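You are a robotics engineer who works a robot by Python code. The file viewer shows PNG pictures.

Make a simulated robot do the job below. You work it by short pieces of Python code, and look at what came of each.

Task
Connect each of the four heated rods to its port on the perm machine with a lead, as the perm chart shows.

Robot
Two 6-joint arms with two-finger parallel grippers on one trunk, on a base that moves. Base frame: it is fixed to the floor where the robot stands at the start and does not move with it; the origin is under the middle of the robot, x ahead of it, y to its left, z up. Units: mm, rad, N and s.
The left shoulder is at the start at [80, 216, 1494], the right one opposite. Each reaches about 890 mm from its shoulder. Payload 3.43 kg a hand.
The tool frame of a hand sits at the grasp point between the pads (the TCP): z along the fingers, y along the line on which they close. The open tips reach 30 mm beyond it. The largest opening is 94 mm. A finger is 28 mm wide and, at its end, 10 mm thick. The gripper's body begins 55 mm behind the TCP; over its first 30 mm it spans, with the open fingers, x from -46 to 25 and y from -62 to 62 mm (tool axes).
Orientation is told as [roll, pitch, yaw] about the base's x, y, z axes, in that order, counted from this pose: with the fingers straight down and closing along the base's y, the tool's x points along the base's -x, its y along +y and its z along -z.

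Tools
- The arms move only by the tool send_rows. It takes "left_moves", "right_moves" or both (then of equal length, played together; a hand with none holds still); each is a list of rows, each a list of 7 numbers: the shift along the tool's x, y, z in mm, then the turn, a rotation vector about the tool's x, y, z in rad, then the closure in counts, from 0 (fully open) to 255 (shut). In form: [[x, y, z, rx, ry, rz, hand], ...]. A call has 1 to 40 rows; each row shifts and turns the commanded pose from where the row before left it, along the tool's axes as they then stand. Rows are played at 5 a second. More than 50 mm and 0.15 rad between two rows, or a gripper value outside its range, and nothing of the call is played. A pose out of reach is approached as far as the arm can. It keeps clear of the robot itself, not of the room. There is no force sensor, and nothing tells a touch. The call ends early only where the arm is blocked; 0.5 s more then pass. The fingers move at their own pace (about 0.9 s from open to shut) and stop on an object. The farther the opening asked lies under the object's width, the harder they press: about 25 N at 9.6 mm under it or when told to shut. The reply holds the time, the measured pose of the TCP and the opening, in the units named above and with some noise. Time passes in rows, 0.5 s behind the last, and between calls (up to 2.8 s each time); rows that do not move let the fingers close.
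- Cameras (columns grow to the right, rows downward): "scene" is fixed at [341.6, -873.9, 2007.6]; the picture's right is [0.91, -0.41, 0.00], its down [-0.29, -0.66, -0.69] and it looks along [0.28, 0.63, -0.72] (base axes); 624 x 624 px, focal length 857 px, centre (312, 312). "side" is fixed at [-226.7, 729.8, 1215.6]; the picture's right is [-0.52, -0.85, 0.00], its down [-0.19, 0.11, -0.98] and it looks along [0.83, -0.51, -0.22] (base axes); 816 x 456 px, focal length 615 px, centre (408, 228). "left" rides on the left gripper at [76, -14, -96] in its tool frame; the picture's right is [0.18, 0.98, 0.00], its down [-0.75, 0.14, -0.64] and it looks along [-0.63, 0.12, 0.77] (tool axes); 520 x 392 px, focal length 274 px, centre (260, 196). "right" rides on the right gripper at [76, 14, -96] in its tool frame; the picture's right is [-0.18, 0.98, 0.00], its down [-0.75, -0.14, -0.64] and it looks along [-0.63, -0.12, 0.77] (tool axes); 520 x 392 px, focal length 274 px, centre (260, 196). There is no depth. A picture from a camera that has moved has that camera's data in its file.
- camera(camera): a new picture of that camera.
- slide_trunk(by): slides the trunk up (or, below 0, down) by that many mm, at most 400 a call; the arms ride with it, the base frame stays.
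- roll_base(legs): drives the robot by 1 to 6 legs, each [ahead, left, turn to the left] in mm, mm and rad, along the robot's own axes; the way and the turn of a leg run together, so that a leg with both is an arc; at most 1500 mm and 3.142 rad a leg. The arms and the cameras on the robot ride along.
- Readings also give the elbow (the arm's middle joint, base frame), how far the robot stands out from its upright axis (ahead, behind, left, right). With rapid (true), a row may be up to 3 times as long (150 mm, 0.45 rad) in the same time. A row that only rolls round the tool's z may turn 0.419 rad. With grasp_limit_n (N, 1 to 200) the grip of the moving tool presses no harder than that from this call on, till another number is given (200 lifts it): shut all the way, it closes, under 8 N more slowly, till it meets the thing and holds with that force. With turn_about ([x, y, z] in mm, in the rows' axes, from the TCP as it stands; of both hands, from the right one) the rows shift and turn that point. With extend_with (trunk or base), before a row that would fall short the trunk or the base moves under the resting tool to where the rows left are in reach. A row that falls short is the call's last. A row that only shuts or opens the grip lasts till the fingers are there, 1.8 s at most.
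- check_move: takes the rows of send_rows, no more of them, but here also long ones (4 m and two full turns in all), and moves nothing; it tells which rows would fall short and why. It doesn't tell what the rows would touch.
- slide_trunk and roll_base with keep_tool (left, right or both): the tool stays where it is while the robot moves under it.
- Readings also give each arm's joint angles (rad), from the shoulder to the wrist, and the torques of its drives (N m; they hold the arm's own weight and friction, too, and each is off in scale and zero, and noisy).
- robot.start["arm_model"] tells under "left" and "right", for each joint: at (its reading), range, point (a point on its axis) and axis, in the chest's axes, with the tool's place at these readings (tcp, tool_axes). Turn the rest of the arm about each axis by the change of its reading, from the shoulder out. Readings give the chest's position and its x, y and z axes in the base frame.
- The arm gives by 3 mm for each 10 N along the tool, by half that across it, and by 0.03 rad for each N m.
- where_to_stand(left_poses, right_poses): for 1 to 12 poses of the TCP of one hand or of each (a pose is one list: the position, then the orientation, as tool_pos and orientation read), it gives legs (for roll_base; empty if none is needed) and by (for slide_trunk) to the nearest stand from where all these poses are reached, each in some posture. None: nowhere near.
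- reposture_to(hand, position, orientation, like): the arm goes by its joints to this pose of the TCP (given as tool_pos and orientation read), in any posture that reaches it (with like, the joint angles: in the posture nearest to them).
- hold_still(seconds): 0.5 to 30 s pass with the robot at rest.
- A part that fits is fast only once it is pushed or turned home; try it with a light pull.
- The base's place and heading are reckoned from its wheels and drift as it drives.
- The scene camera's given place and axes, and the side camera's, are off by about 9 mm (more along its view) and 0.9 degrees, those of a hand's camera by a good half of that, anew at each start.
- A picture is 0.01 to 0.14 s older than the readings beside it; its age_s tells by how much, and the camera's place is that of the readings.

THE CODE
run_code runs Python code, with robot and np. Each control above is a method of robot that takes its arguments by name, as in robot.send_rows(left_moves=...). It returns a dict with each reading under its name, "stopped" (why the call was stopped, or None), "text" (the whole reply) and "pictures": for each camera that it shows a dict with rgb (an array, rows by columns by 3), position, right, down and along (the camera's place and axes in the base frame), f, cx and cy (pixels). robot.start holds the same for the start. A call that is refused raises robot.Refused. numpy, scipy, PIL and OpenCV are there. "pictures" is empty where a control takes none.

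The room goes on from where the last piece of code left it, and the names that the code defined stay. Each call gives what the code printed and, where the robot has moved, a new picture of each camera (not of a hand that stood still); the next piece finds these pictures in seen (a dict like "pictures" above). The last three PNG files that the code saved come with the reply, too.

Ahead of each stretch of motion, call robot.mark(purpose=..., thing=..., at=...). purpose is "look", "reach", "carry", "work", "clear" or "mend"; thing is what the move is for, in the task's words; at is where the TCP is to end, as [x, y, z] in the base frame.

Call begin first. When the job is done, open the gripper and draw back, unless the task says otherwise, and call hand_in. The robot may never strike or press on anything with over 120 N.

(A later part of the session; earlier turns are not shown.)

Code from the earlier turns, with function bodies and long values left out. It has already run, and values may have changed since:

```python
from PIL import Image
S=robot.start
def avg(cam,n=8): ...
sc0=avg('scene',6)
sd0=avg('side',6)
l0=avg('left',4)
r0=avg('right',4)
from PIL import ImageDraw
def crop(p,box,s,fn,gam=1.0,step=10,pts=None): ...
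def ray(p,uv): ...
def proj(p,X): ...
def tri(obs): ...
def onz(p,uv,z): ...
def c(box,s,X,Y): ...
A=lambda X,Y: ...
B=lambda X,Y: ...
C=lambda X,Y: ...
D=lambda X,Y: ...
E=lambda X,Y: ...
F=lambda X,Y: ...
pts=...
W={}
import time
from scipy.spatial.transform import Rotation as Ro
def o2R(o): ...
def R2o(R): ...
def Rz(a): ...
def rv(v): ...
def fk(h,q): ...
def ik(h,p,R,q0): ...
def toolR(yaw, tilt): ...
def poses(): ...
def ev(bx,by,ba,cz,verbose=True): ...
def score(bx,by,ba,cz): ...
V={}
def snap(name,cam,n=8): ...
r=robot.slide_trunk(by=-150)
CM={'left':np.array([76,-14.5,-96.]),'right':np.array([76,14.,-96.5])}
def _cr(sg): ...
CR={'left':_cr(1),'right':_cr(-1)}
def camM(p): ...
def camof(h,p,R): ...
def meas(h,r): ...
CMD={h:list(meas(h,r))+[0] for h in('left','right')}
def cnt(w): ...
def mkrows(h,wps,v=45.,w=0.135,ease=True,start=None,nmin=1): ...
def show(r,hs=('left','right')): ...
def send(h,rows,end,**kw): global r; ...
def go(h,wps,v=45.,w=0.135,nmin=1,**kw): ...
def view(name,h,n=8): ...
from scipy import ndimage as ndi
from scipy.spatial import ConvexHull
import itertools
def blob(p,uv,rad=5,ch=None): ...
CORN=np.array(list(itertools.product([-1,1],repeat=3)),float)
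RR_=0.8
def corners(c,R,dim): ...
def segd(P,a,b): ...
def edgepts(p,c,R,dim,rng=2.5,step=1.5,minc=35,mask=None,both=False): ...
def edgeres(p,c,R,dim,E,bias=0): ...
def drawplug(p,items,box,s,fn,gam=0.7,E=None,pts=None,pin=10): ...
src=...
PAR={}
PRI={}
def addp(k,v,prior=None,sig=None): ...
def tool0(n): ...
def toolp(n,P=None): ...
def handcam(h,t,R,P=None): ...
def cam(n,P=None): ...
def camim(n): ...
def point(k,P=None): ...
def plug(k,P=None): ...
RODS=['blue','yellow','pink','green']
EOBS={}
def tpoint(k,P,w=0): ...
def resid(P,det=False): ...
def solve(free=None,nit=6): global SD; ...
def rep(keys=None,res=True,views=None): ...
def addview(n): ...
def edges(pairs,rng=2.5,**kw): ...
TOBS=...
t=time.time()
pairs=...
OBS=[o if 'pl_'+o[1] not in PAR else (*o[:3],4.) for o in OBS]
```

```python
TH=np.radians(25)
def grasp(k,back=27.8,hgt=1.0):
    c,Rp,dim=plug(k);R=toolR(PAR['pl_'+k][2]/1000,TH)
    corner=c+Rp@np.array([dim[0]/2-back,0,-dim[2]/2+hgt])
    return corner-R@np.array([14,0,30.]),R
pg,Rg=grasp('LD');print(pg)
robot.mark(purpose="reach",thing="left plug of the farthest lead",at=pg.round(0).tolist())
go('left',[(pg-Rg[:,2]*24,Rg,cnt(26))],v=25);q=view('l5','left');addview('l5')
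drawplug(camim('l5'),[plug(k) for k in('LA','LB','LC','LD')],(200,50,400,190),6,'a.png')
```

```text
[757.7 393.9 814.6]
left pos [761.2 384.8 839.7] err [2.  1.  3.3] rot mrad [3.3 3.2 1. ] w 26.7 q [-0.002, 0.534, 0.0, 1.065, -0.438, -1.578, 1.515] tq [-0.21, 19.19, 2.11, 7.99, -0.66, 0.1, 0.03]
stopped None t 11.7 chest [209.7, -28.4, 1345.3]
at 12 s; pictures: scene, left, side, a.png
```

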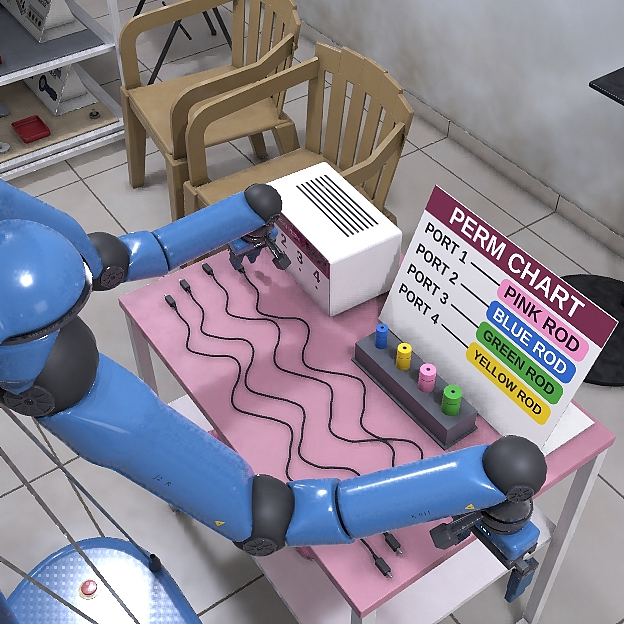

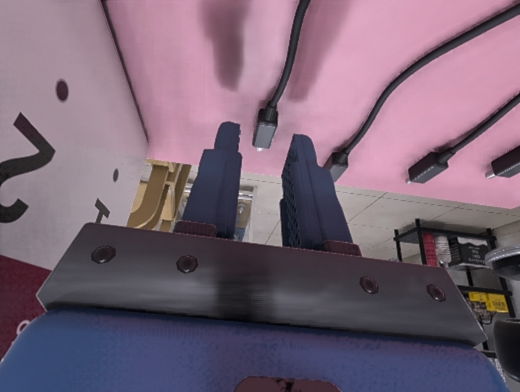

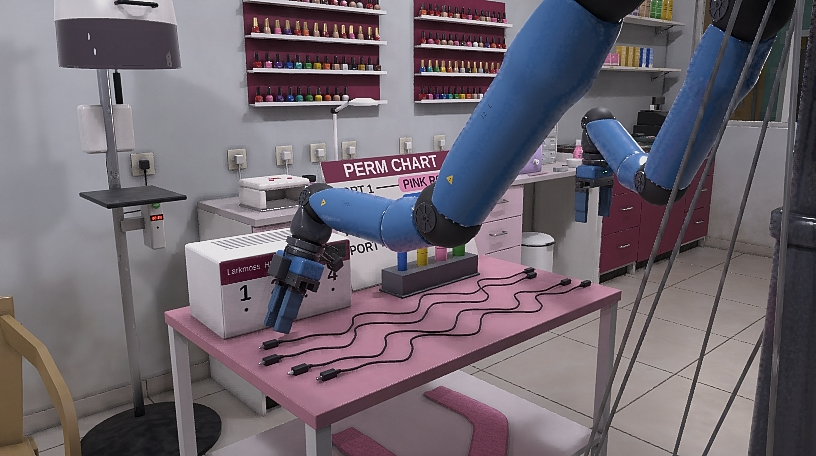

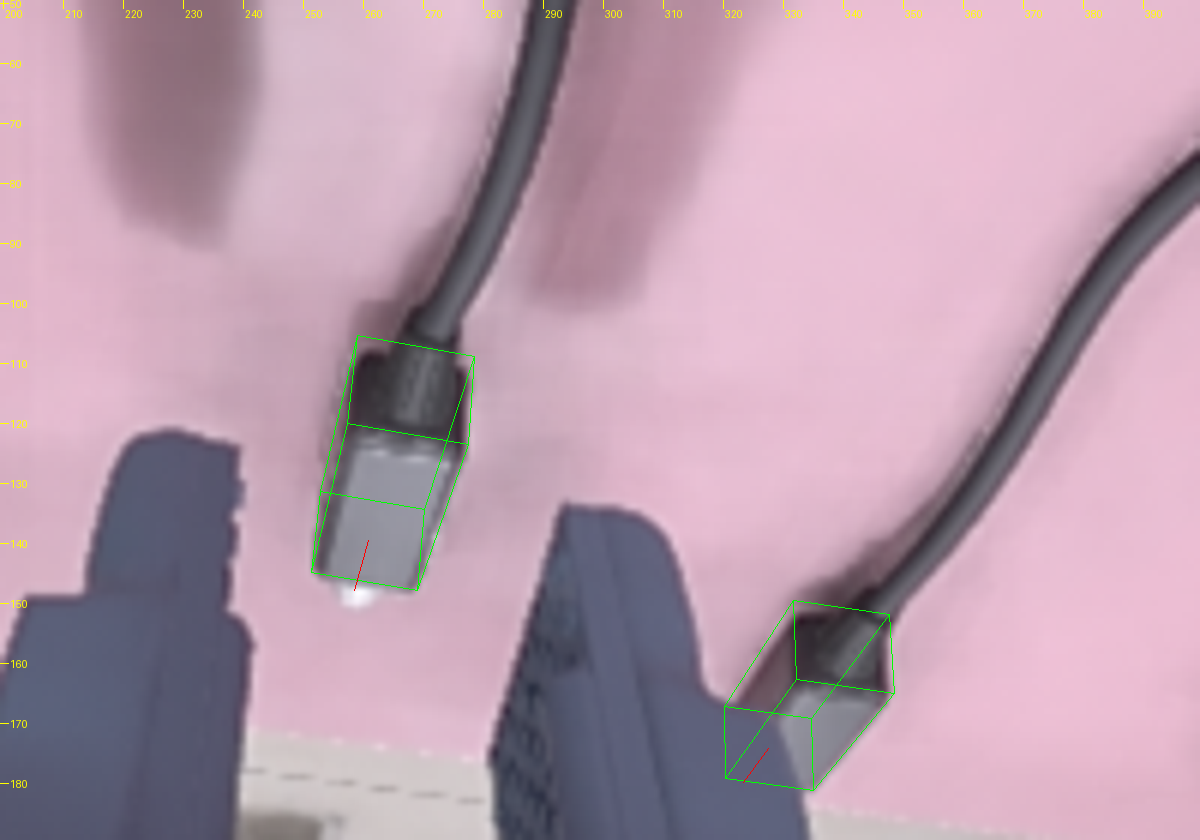

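```python
print(r['pictures'].keys(), r['pictures'].get('left',{}).get('position'),seen['left']['position'],V['l5']['position'],V['l5']['age_s'])
rr=robot.camera(camera='left');print(rr['pictures']['left']['position'],rr['pictures']['left']['age_s'])
def camtool(p,h):
    Rc=camM(p)@CR[h].T;return p['position']-Rc@CM[h],Rc
for n in('l3','l4','l5'): print(n,camtool(V[n],'left')[0]-V[n]['cmd'][0],V[n]['tool'][0]-V[n]['cmd'][0],Ro.from_matrix(camtool(V[n],'left')[1]@V[n]['cmd'][1].T).as_rotvec()*1000)
print(camtool(rr['pictures']['left'],'left')[0]-CMD['left'][0])
print(np.abs(np.asarray(rr['pictures']['left']['rgb'],float)-V['l5']['rgb']).mean())
for k,rad in(('p1',9),('p2',14)):
    uv=proj(cam('l5'),point(k));print(k,uv,blob(V['l5'],uv,rad),blob(rr['pictures']['left'],uv,rad),blob(seen['left'],uv,rad))
```

```text
dict_keys([]) None [790.9 277.  892.2] [790.9 277.  892.2] 0.053
[790.9 277.  892.2] 0.053
l3 [-1.1 -0.4  0.2] [-0.5 -0.9 -0.1] [ 4.8 -1.5 -1.6]
l4 [ 1.2 -1.5  0.2] [0.8 0.3 0.6] [2.6 0.2 0.2]
l5 [ 1.9 -0.4  1.2] [2.  1.  3.3] [1.5 3.1 0.1]
[ 1.9 -0.4  1.2]
11.122285861459968
p1 [116.4 173.7] [115.7 175.4] [115.7 175.4] [115.7 175.4]
p2 [63.4 88.8] [62.2 90.8] [62.2 90.8] [62.2 90.8]
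at 12 s; pictures: none, as the robot has not moved
```

```python
def addview(n): addp('v_'+n,np.zeros(6),sig=[.6]*3+[1.2]*3)
for k in list(PAR):
    if k[:2]=='v_': PRI[k]=(np.zeros(6),np.array([.6]*3+[1.2]*3))
def addblob(n,k,rad,sg=.2,ch=None):
    uv=proj(cam(n),point(k));b=blob(V[n],uv,rad,ch);OBS.append((n,k,b,sg));print(n,k,'pred',uv,'seen',b)
addblob('l5','p1',9);addblob('l5','p2',14)
solve();pairs+=[('l5','LD'),('l5','LB')];edges(pairs,2);solve();edges(pairs,1.5);solve()
rep(['he_left','tz','dim','mach','tip','pl_LD','v_l3','v_l4','v_l5','b_left'],views=['l4','l5'])
for n in('l3','l4','l5'):
    t,R=toolp(n);print(n,'fit-cam',t-camtool(V[n],'left')[0],'fit-tool',t-V[n]['tool'][0],'fit-cmd',t-V[n]['cmd'][0],Ro.from_matrix(R@V[n]['cmd'][1].T).as_rotvec()*1000)
print(grasp('LD')[0])
```

```text
l5 p1 pred [116.4 173.7] seen [115.7 175.4]
l5 p2 pred [63.4 88.8] seen [62.2 90.8]
he_left [1.02, -0.05, -4.4, 6.36, -9.9, -1.03] +- [0.67, 0.25, 0.88, 1.07, 1.25, 1.3]
tz [780.81] +- [1.03]
dim [25.25, 11.82, 11.13] +- [0.14, 0.11, 0.12]
mach [832.58, 425.22, 830.06, 126.42, 61.94] +- [0.42, 0.55, 1.02, 1.77, 0.12]
tip [13.52, 0.96, 30.03] +- [0.86, 0.26, 0.39]
pl_LD [755.58, 408.91, 1704.08] +- [0.4, 0.52, 4.58]
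v_l3 [-0.39, -0.14, 0.24, -0.03, -0.49, 0.26] +- [0.43, 0.37, 0.36, 1.06, 1.09, 0.95]
v_l4 [0.19, 0.31, 0.27, -0.12, 0.14, 0.22] +- [0.41, 0.39, 0.36, 1.07, 0.88, 1.01]
v_l5 [-0.08, -0.01, -0.68, -0.5, -0.25, -0.07] +- [0.4, 0.39, 0.36, 1.08, 0.86, 1.0]
b_left [-0.1] +- [0.06]
l4 p1 [-0.0, -0.0]; l4 p2 [-0.0, 0.0]; l4 LD [0.1, 1.0]; l4 LC [0.1, 1.5]; l4 LB [-0.5, 1.0]; l4 LA [-0.3, 0.7]; l5 p1 [0.0, -0.1]; l5 p2 [-0.0, 0.1]; l4 LAe 0.13(45); l4 LBe 0.13(36); l4 LCe 0.13(30); l4 LDe 0.21(39); l5 LDe 0.34(47); l5 LBe 0.13(52)
l3 fit-cam [-0.1 -0.4  0.1] fit-tool [-0.7  0.1  0.4] fit-cmd [-1.2 -0.8  0.3] [ 5.2 -2.1 -0.4]
l4 fit-cam [-0.   1.2  0.4] fit-tool [ 0.4 -0.6  0.1] fit-cmd [ 1.2 -0.3  0.7] [2.9 0.6 1.4]
l5 fit-cam [0.  0.7 0.4] fit-tool [-0.2 -0.7 -1.7] fit-cmd [1.9 0.3 1.6] [1.9 2.9 0.5]
[757.6 393.9 814.9]
at 12 s; pictures: none, as the robot has not moved
```

```python
def offs(n):
    t,R=toolp(n);return t-V[n]['cmd'][0],R@V[n]['cmd'][1].T
def corr(p,R,n):
    dp,dR=offs(n);return p-dp,dR.T@R
pg,Rg=grasp('LD')
go('left',[(*corr(pg,Rg,'l5'),None)],v=12);q=view('l6','left');addview('l6')
addblob('l6','p1',10);addblob('l6','p2',18)
solve();pairs+=[('l6','LD')];edges(pairs[-1:],2);solve()
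t,R=toolp('l6');print(t-pg,Ro.from_matrix(R@Rg.T).as_rotvec()*1000,offs('l6')[0])
c_,Rp,_=plug('LD');print('corner in plug frame',Rp.T@(t+R@[14,0,30]-c_))
drawplug(camim('l6'),[plug(k) for k in('LD',)],(200,90,330,210),8,'a.png',E=EOBS[('l6','LD')])
```

```text
left pos [757.3 393.7 812.8] err [ 1.6  0.1 -0.5] rot mrad [ 1.3 -2.7 -0.1] w 26.7 q [0.017, 0.529, 0.0, 0.998, -0.433, -1.496, 1.522] tq [0.21, 19.06, 2.23, 8.35, -0.56, 0.06, 0.06]
stopped None t 13.0 chest [209.8, -28.5, 1345.3]
l6 p1 pred [ 88.4 210.8] seen [ 88.9 209.2]
l6 p2 pred [ -0.2 130.6] seen [  4.8 128.5]
[-0.6 -1.5 -1.1] [-2.4 -4.6  0.4] [ 1.3 -1.2  0.4]
corner in plug frame [-16.8   0.6  -5.1]
at 13 s; pictures: scene, left, side, a.png
```

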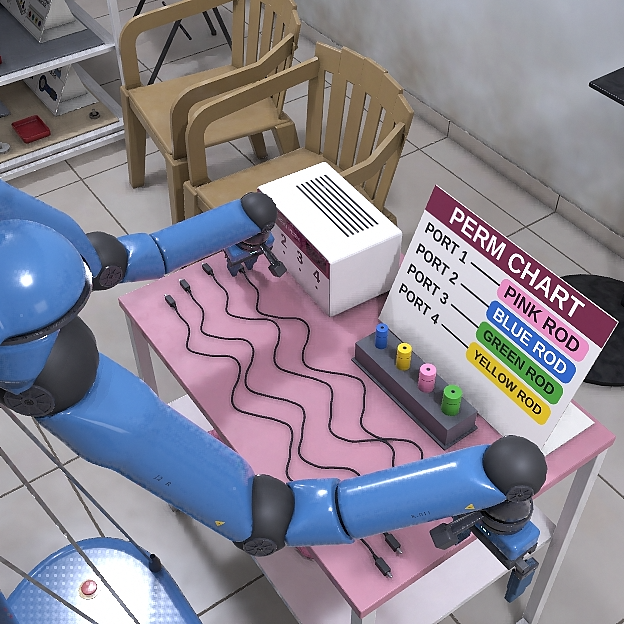

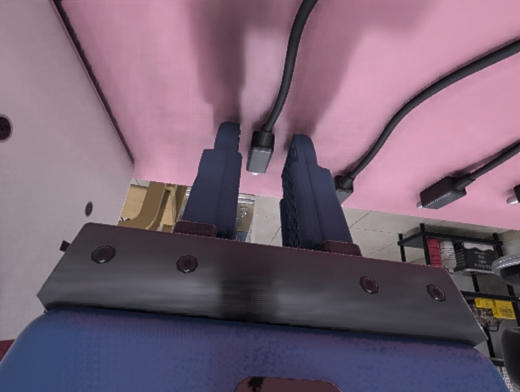

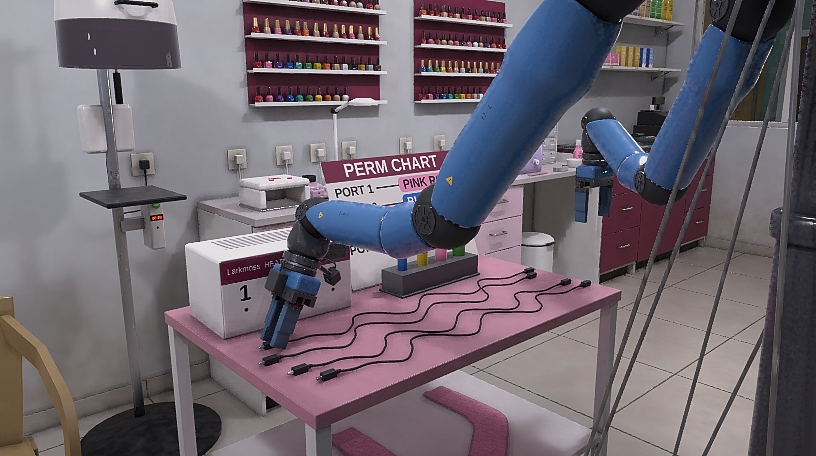

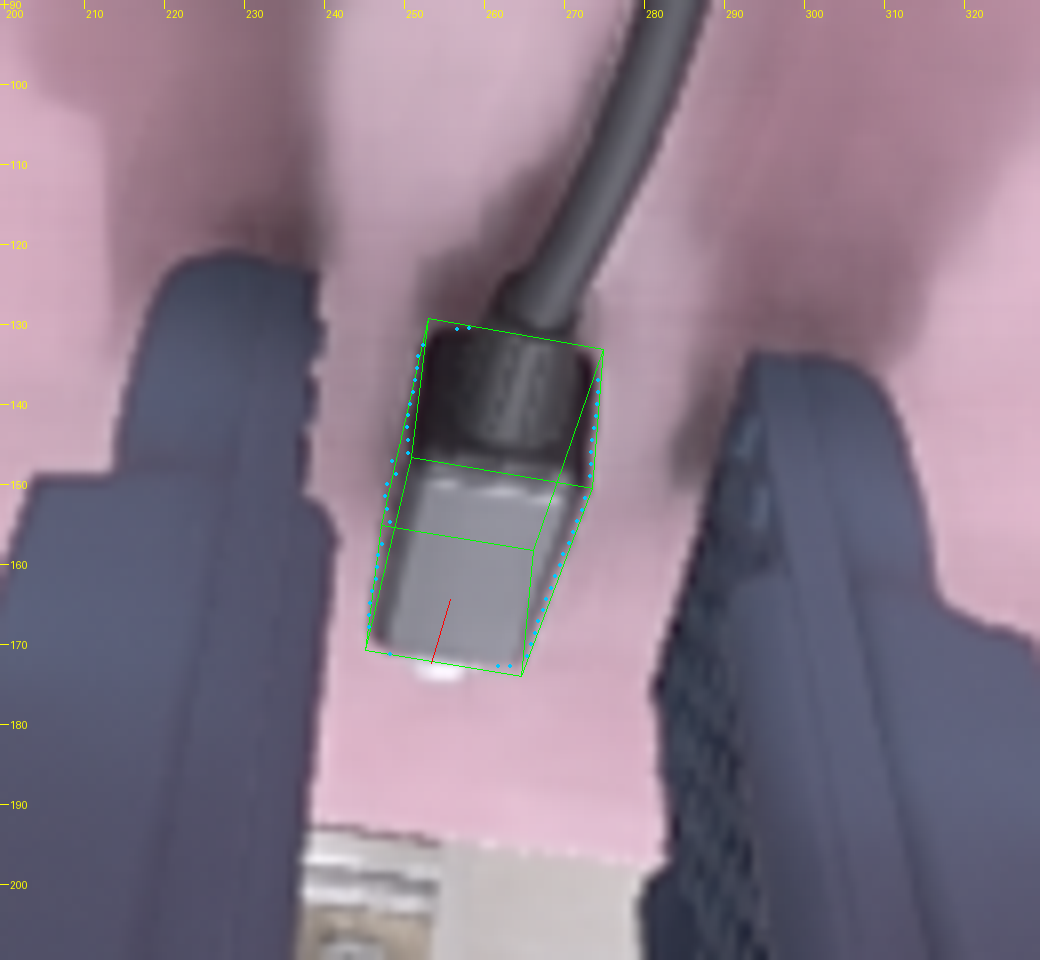

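```python
OBS=[o for o in OBS if o[:2]!=('l6','p2')];solve();edges(pairs[-1:],1.5);solve()
t,R=toolp('l6');c_,Rp,_=plug('LD');cp=Rp.T@(t+R@[14,0,30]-c_);print('corner in plug frame',cp,PAR['v_l6'])
d=Rp@np.array([np.clip(-15.3-cp[0],-1.5,1.5),-cp[1],max(0,-4.9-cp[2])]);print(d)
p,Rc,g=CMD['left']
rows=[[*map(float,Rc.T@d),0,0,0,cnt(20)],[0,0,0,0,0,0,255]]
send('left',rows,[p+d,Rc,255]);q=view('l7','left');addview('l7')
addblob('l7','p1',10)
drawplug(camim('l7'),[plug(k) for k in('LD',)],(200,90,330,210),8,'a.png')
```

```text
corner in plug frame [-16.1   0.7  -5.7] [-0.1 -0.1  0.7  0.1  0.2 -0.3]
[0.6 0.9 0.8]
left pos [756.7 394.8 813.9] err [ 0.4  0.3 -0.3] rot mrad [-0.8 -2.   0.3] w 11.4 q [0.019, 0.529, 0.0, 0.998, -0.433, -1.496, 1.52] tq [0.46, 19.0, 2.13, 7.49, -0.65, -0.06, -0.06]
stopped None t 13.7 chest [212.0, -28.4, 1345.4]
l7 p1 pred [ 87.7 206.9] seen [ 88.1 208.1]
at 14 s; pictures: scene, left, side, a.png
```

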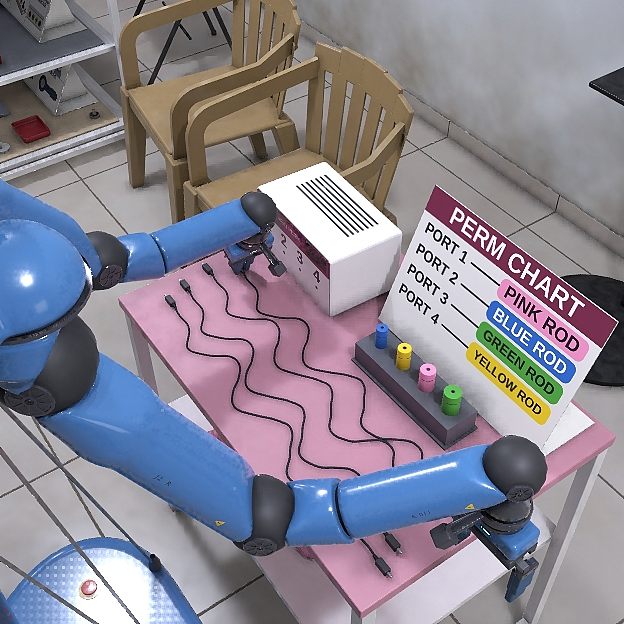

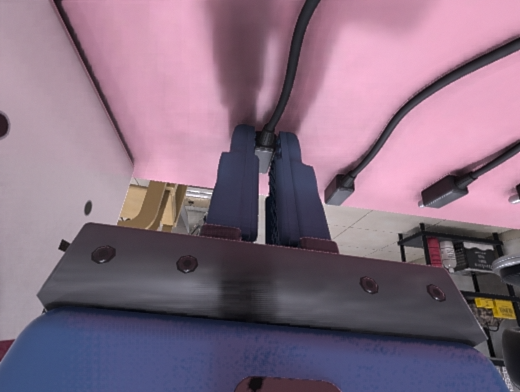

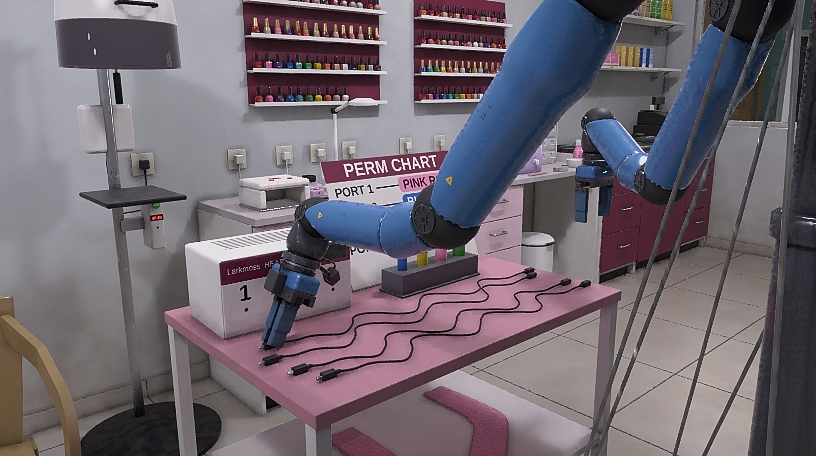

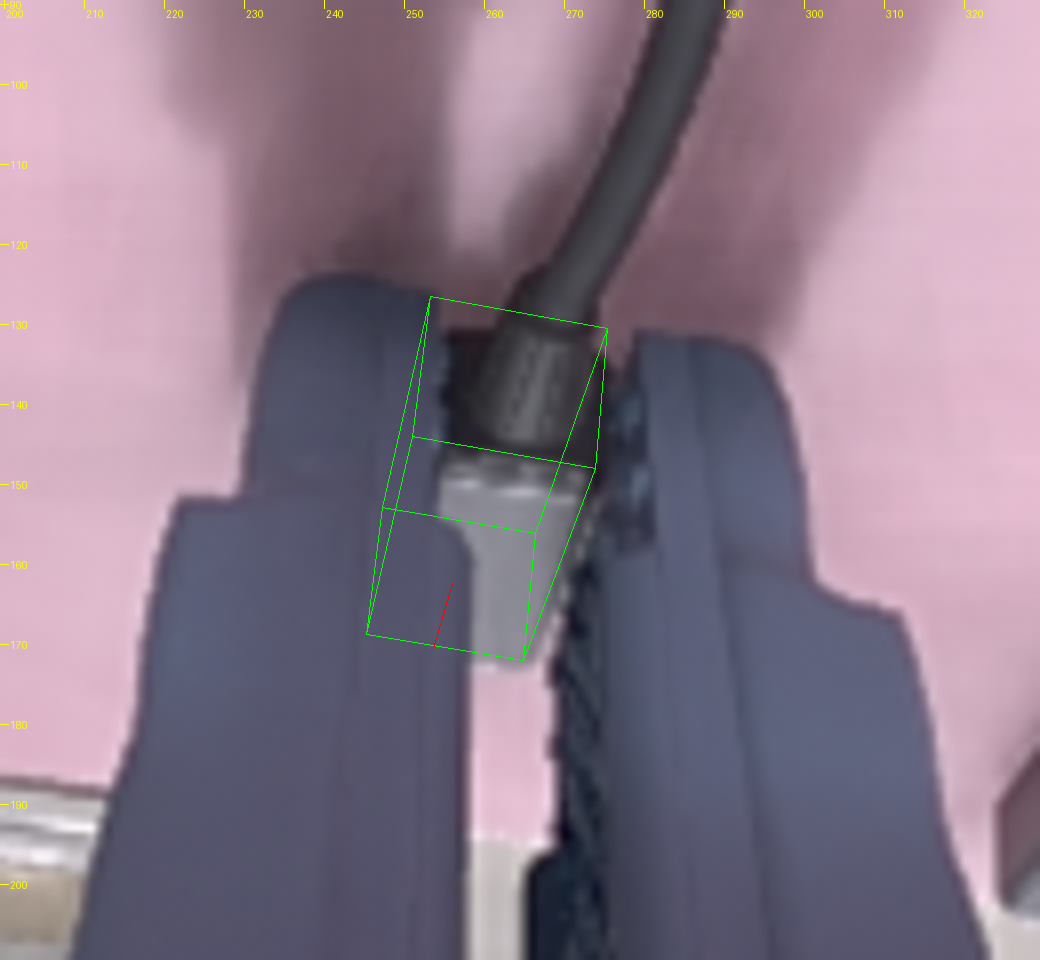

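```python
def inhand(n,k):
    t,R=toolp(n);c_,Rp,_=plug(k);ct=R.T@(c_-t);ct[1]=0
    x=R.T@Rp[:,0];x[1]=0;x/=np.linalg.norm(x);y=np.array([0,1.,0])
    return ct,np.array([x,y,np.cross(x,y)]).T
PH={'left':inhand('l6','LD')};print(PH['left'][0],np.round(PH['left'][1],3).tolist())
TIP=22.6
def portframe(k): return point(k),Rz(PAR['mach'][3]/1000)
def aim(h,frame,gap,dy=0,dz=0):
    X,Rp=frame;ct,Rt=PH[h];R=Rp@Rt.T
    return X+Rp@np.array([-(gap+TIP),dy,dz])-R@ct,R
def state(h,n,frame):
    X,Rp=frame;t,R=toolp(n);ct,Rt=PH[h];tip=t+R@(ct+Rt[:,0]*TIP)
    e=Rp.T@(tip-X);a=Ro.from_matrix(Rp.T@R@Rt).as_rotvec()*1000
    print('tip in socket frame',np.round(e,2).tolist(),'rot mrad',a);return e,a
p0,R0_,_=CMD['left'];p1_,R1_=aim('left',portframe('p4'),30)
mid=(0.55*p0+0.45*p1_+[-15,0,45],toolR(np.radians(58),TH),None)
robot.mark(purpose="carry",thing="left plug of the farthest lead to port 4",at=aim('left',portframe('p4'),-10)[0].round(0).tolist())
go('left',[(p0+[0,-5,25],R0_,None),mid,(p1_,R1_,None)],v=30,w=0.12);q=view('l8','left');addview('l8')
crop(q,(0,0,520,260),3,'a.png',0.8,step=20,pts=[proj(cam('l8'),point(k))-0.5 for k in('p1','p2','p3','p4')])
```

```text
[-3.   0.  31.5] [[-0.907, 0.0, -0.421], [0.0, 1.0, 0.0], [0.421, 0.0, -0.907]]
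left pos [789.6 232.  857.2] err [ 1.5 -0.3 -0. ] rot mrad [-1.2  1.9  2. ] w 11.4 q [-0.14, 0.288, 0.0, 1.51, -0.031, -1.368, 0.079] tq [0.65, 14.95, 2.08, 8.79, -0.07, 0.41, 0.08]
stopped None t 17.2 chest [211.9, -28.5, 1345.4]
at 17 s; pictures: scene, left, side, a.png
```

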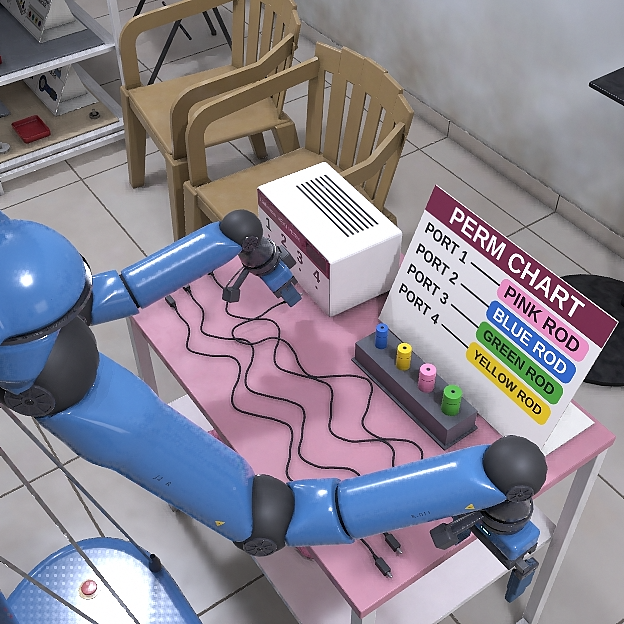

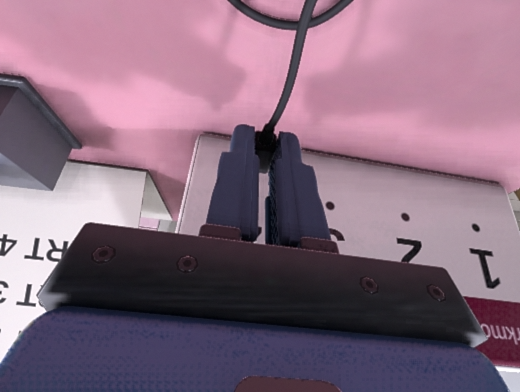

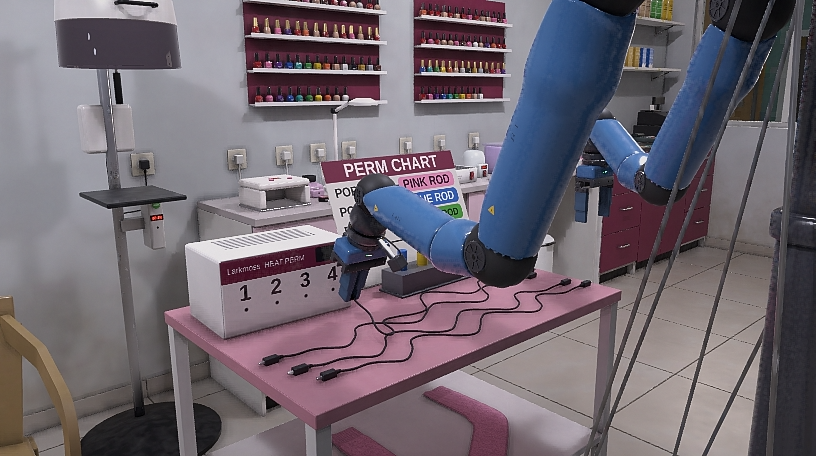

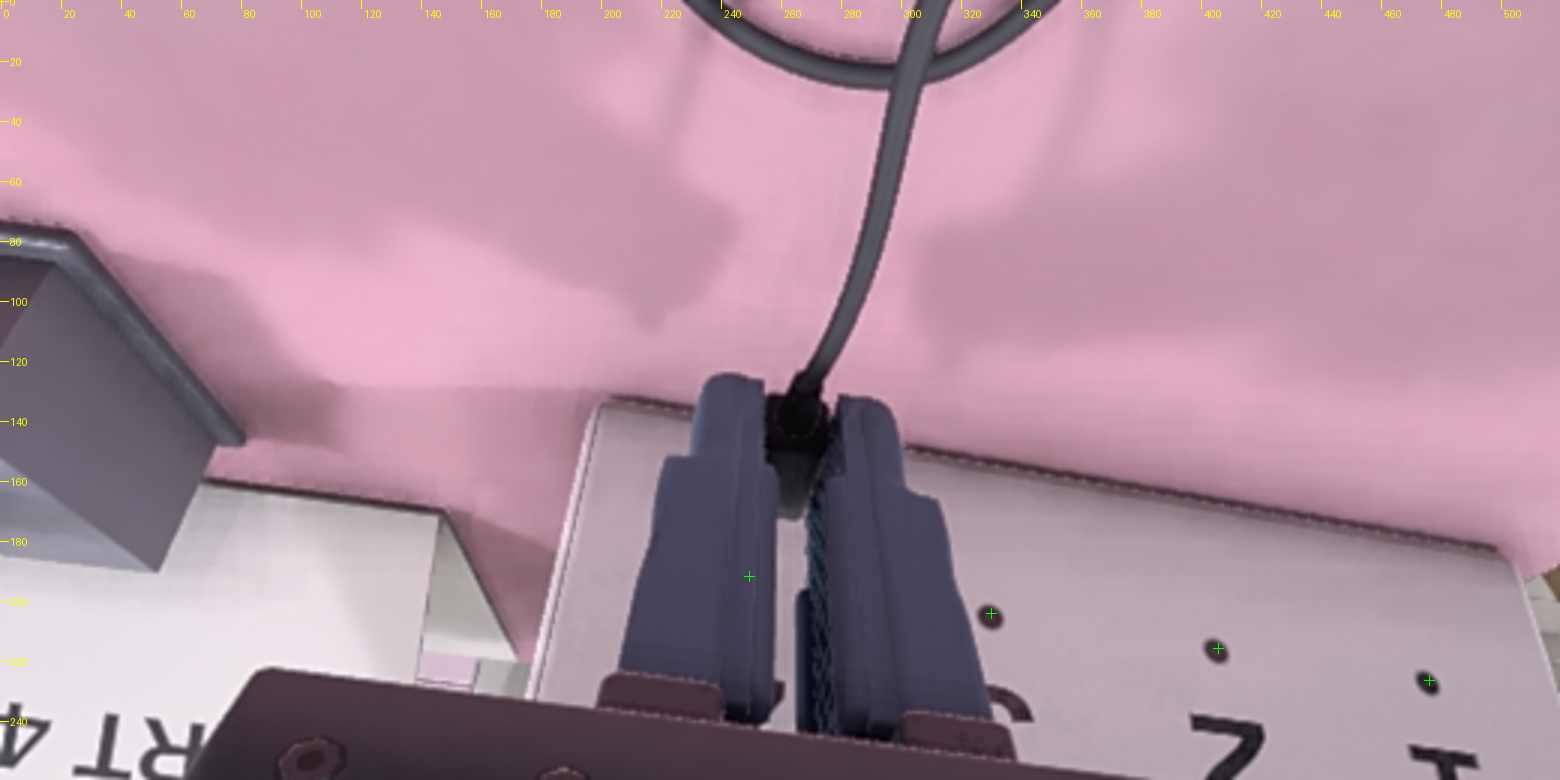

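```python
for k in('p1','p2','p3'): addblob('l8',k,7,.15)
solve();rep(['he_left','tz','mach','v_l8','f_left'],views=['l7','l8'])
PH['left']=inhand('l6','LD');print(PH['left'][0])
state('left','l8',portframe('p4'));print(offs('l8')[0])
def drawheld(h,n,box,s,fn,frame=None,gam=0.6,pv=None):
    t,R=toolp(n);ct,Rt=PH[h];c_=camim(pv or n)
    drawplug(c_,[(t+R@ct,R@Rt,PAR['dim'])],box,s,fn,gam,pts=None if frame is None else proj(c_,frame[0][None]))
drawheld('left','l8',(215,105,315,205),9,'a.png',portframe('p4'),0.45)
snap('sc8','scene',4);crop(V['sc8'],(170,250,350,400),6,'b.png',0.7)
snap('sd8','side',6);drawheld('left','l8',(310,255,400,345),10,'c.png',portframe('p4'),pv='sd8')
```

```text
l8 p1 pred [476.6 226.8] seen [475.9 227.8]
l8 p2 pred [406.  216.1] seen [405.4 217.1]
l8 p3 pred [330.6 204.6] seen [330.1 205.8]
he_left [1.17, -0.15, -4.63, 6.09, -9.97, -1.32] +- [0.56, 0.22, 0.86, 0.94, 1.2, 1.21]
tz [780.88] +- [0.99]
mach [832.64, 425.14, 830.2, 126.96, 61.94] +- [0.32, 0.46, 0.96, 1.67, 0.11]
v_l8 [-0.39, -0.1, -0.48, 0.19, 0.2, 0.05] +- [0.47, 0.41, 0.33, 1.0, 1.19, 1.11]
f_left [-0.07] +- [0.26]
l7 p1 [-0.0, -0.0]; l8 p1 [0.0, 0.0]; l8 p2 [0.0, 0.0]; l8 p3 [-0.0, -0.1]
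[-2.8  0.  31.3]
tip in socket frame [-29.67, -0.37, -0.66] rot mrad [-1.9  2.8  2.2]
[ 0.8 -0.5 -0.4]
at 17 s; pictures: a.png, b.png, c.png
```

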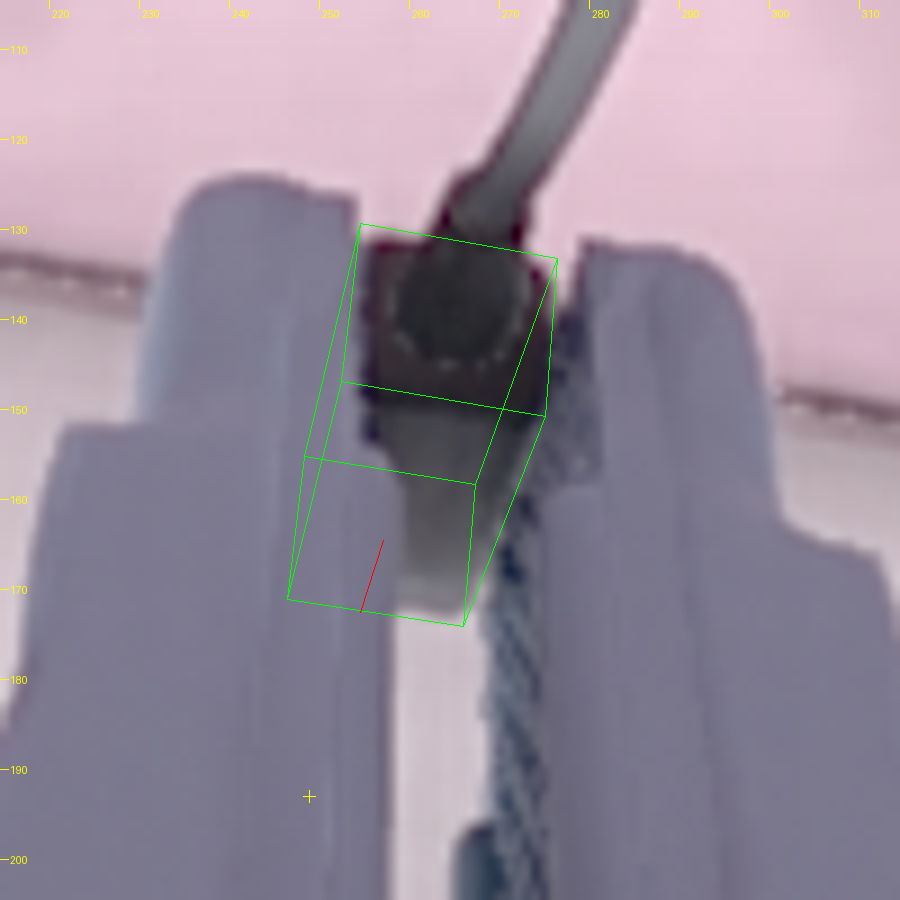

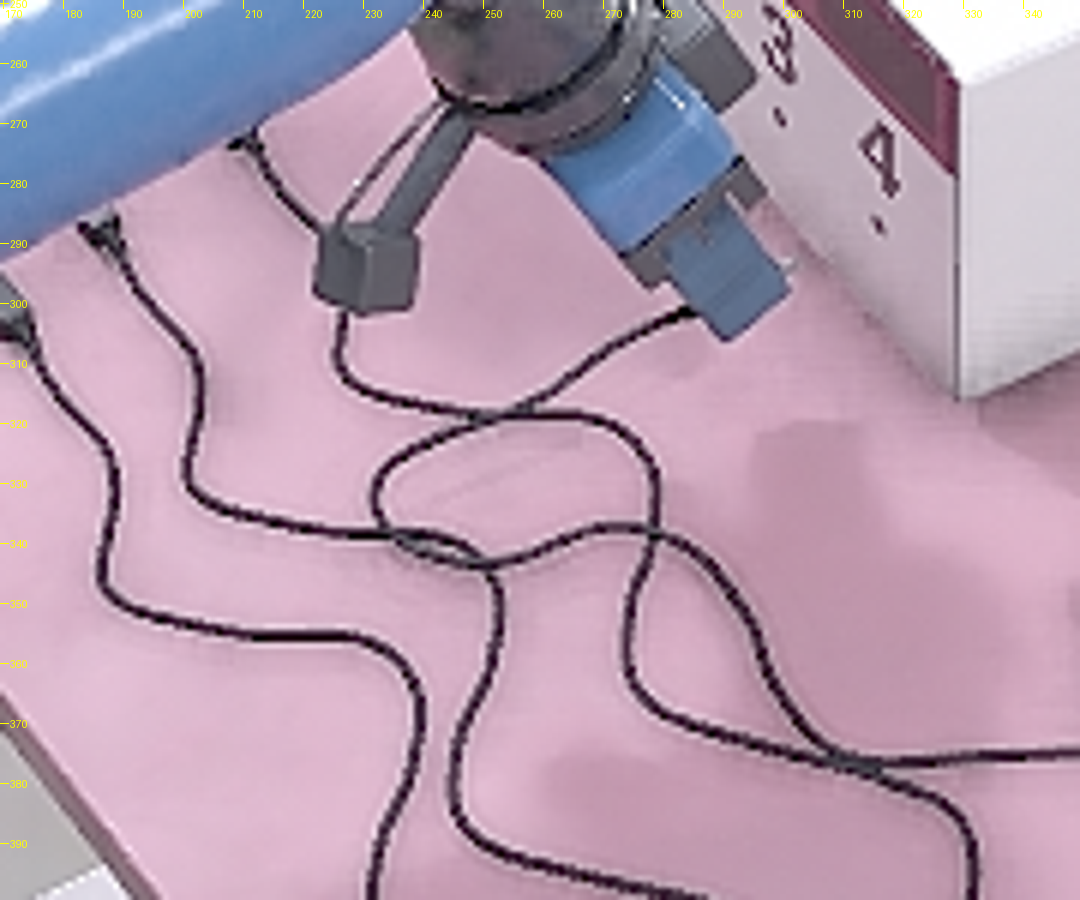

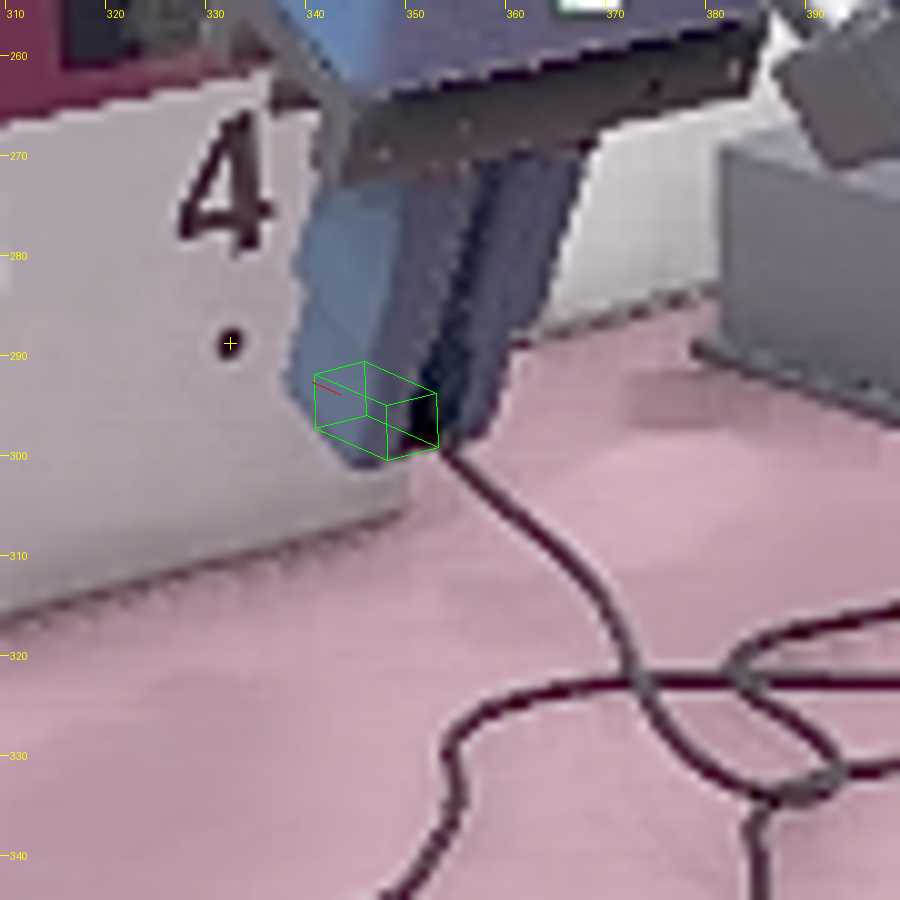

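```python
go('left',[(*corr(*aim('left',portframe('p4'),3),'l8'),None)],v=10);q=view('l9','left');addview('l9')
for k in('p2','p3'): addblob('l9',k,8,.15)
solve();rep(['v_l9'],views=['l9'])
PH['left']=inhand('l6','LD')
state('left','l9',portframe('p4'));print(offs('l9')[0])
drawheld('left','l9',(215,105,375,225),6,'a.png',portframe('p4'),0.45)
snap('sc9','scene',6);drawheld('left','l9',(280,255,340,315),14,'b.png',portframe('p4'),pv='sc9')
```

```text
left pos [815.2 236.2 857. ] err [ 0.8  0.2 -0.8] rot mrad [ 3.2  3.2 -2.9] w 11.4 q [-0.138, 0.361, 0.0, 1.403, -0.035, -1.332, 0.066] tq [0.35, 16.11, 2.26, 9.18, -0.04, 0.35, -0.06]
stopped None t 18.4 chest [212.0, -28.6, 1345.4]
l9 p2 pred [430.2 201.6] seen [429.8 201.4]
l9 p3 pred [345.5 189. ] seen [345.5 188.8]
v_l9 [-0.22, -0.12, 0.24, 0.15, 0.01, 0.22] +- [0.42, 0.38, 0.31, 1.09, 1.2, 1.14]
l9 p2 [0.0, 0.0]; l9 p3 [-0.0, -0.0]
tip in socket frame [-3.2, 0.07, 0.11] rot mrad [ 6.3  0.6 -5.6]
[ 0.7 -0.3 -0.3]
at 18 s; pictures: scene, left, side, a.png, b.png
```

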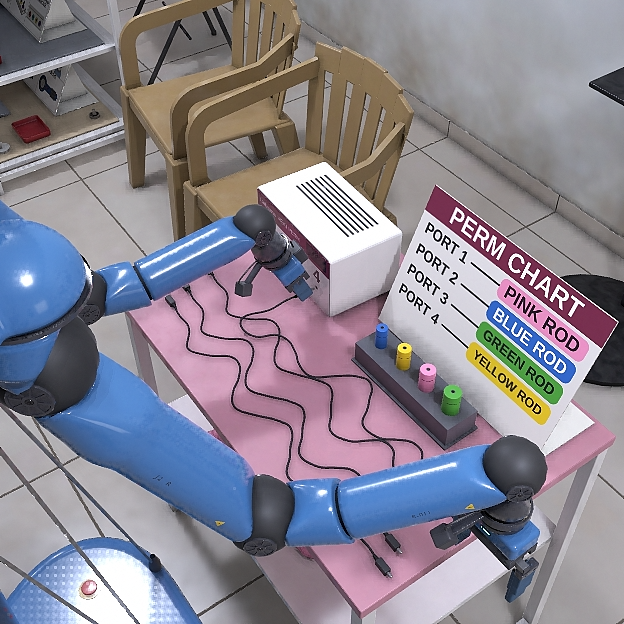

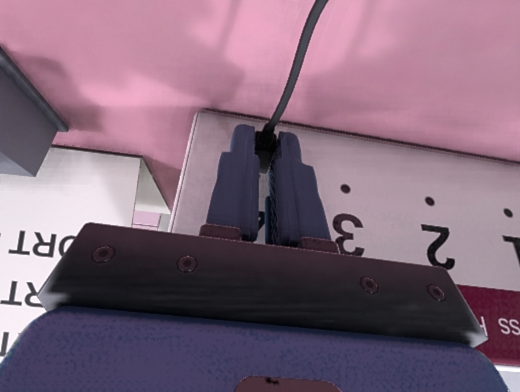

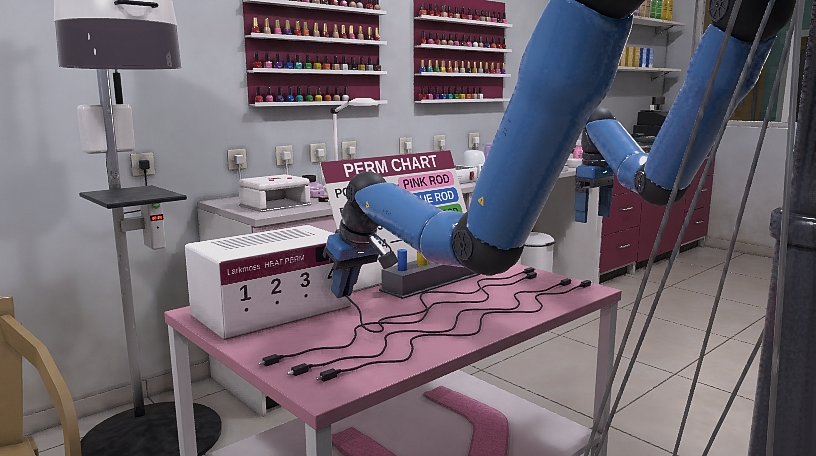

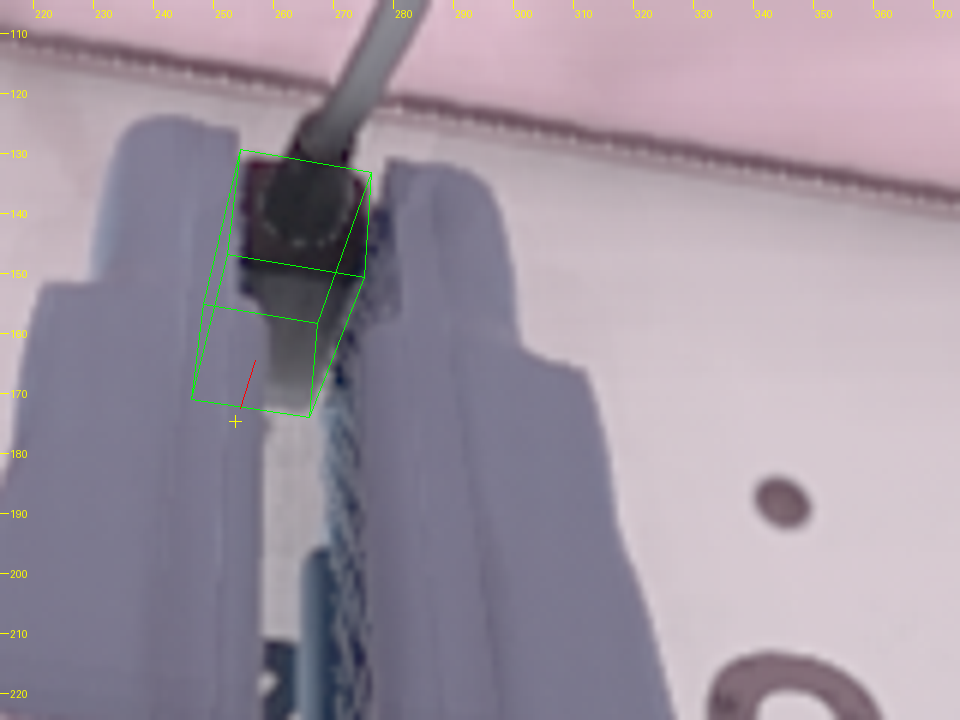

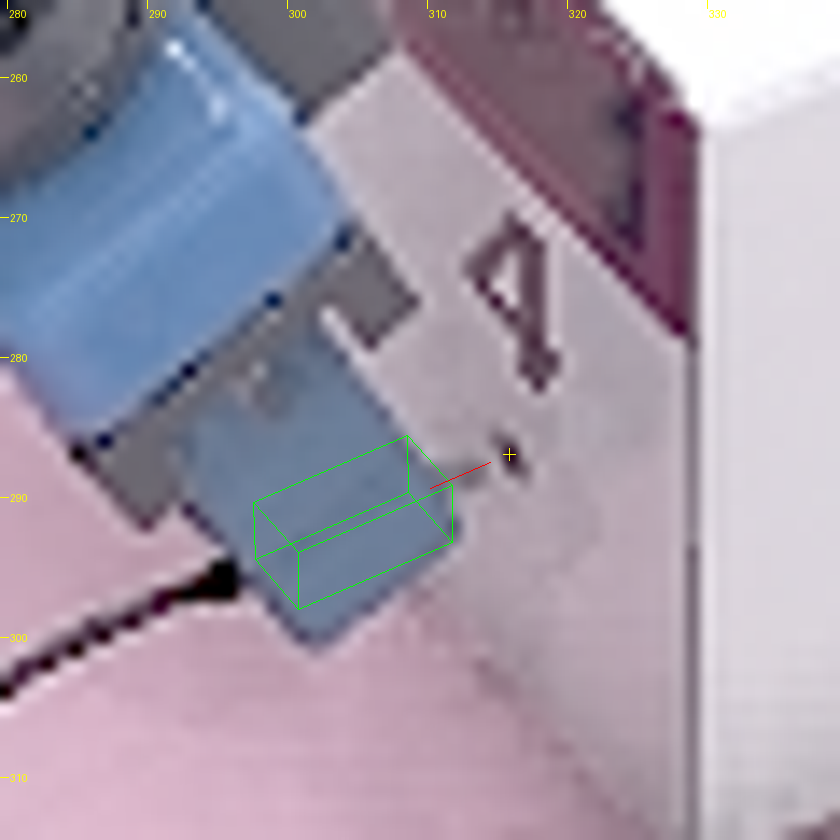

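```python
robot.mark(purpose="work",thing="press the plug into port 4",at=aim('left',portframe('p4'),-10)[0].round(0).tolist())
def push(h,frame,d,v=3.,g=None,**kw):
    p,R,_=CMD[h];return go(h,[(p+frame[1]@np.array(d,float),R,g)],v=v,**kw)
push('left',portframe('p4'),[15.2,-0.05,-0.1]);q=view('l10','left');addview('l10')
for k in('p2','p3'): addblob('l10',k,8,.15)
solve(lambda k:k=='v_l10');rep(['v_l10'],views=['l10'])
state('left','l10',portframe('p4'));print(offs('l10')[0])
drawheld('left','l10',(215,105,375,225),6,'a.png',portframe('p4'),0.45)
snap('sc10','scene',6);drawheld('left','l10',(280,255,340,315),14,'b.png',portframe('p4'),pv='sc10')
```

```text
left pos [825.6 236.6 858.8] err [-3.9 -1.3  1.1] rot mrad [-0.3 16.9 -5.8] w 11.4 q [-0.134, 0.403, 0.0, 1.342, -0.031, -1.325, 0.063] tq [1.17, 22.46, 2.39, 10.11, -0.49, 2.47, -0.03]
stopped None t 20.1 chest [209.0, -28.1, 1345.4]
l10 p2 pred [441.2 195.9] seen [440.2 196.2]
l10 p3 pred [352.8 182.5] seen [352.1 182.9]
v_l10 [-0.51, 0.21, -0.03, 0.18, 0.08, 0.23] +- [0.29, 0.24, 0.21, 1.07, 1.2, 1.11]
l10 p2 [0.0, 0.0]; l10 p3 [-0.0, -0.0]
tip in socket frame [5.83, -0.18, 0.04] rot mrad [ 5.1 13.7 -7.3]
[-5.1 -1.2  0.3]
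at 20 s; pictures: scene, left, side, a.png, b.png
```

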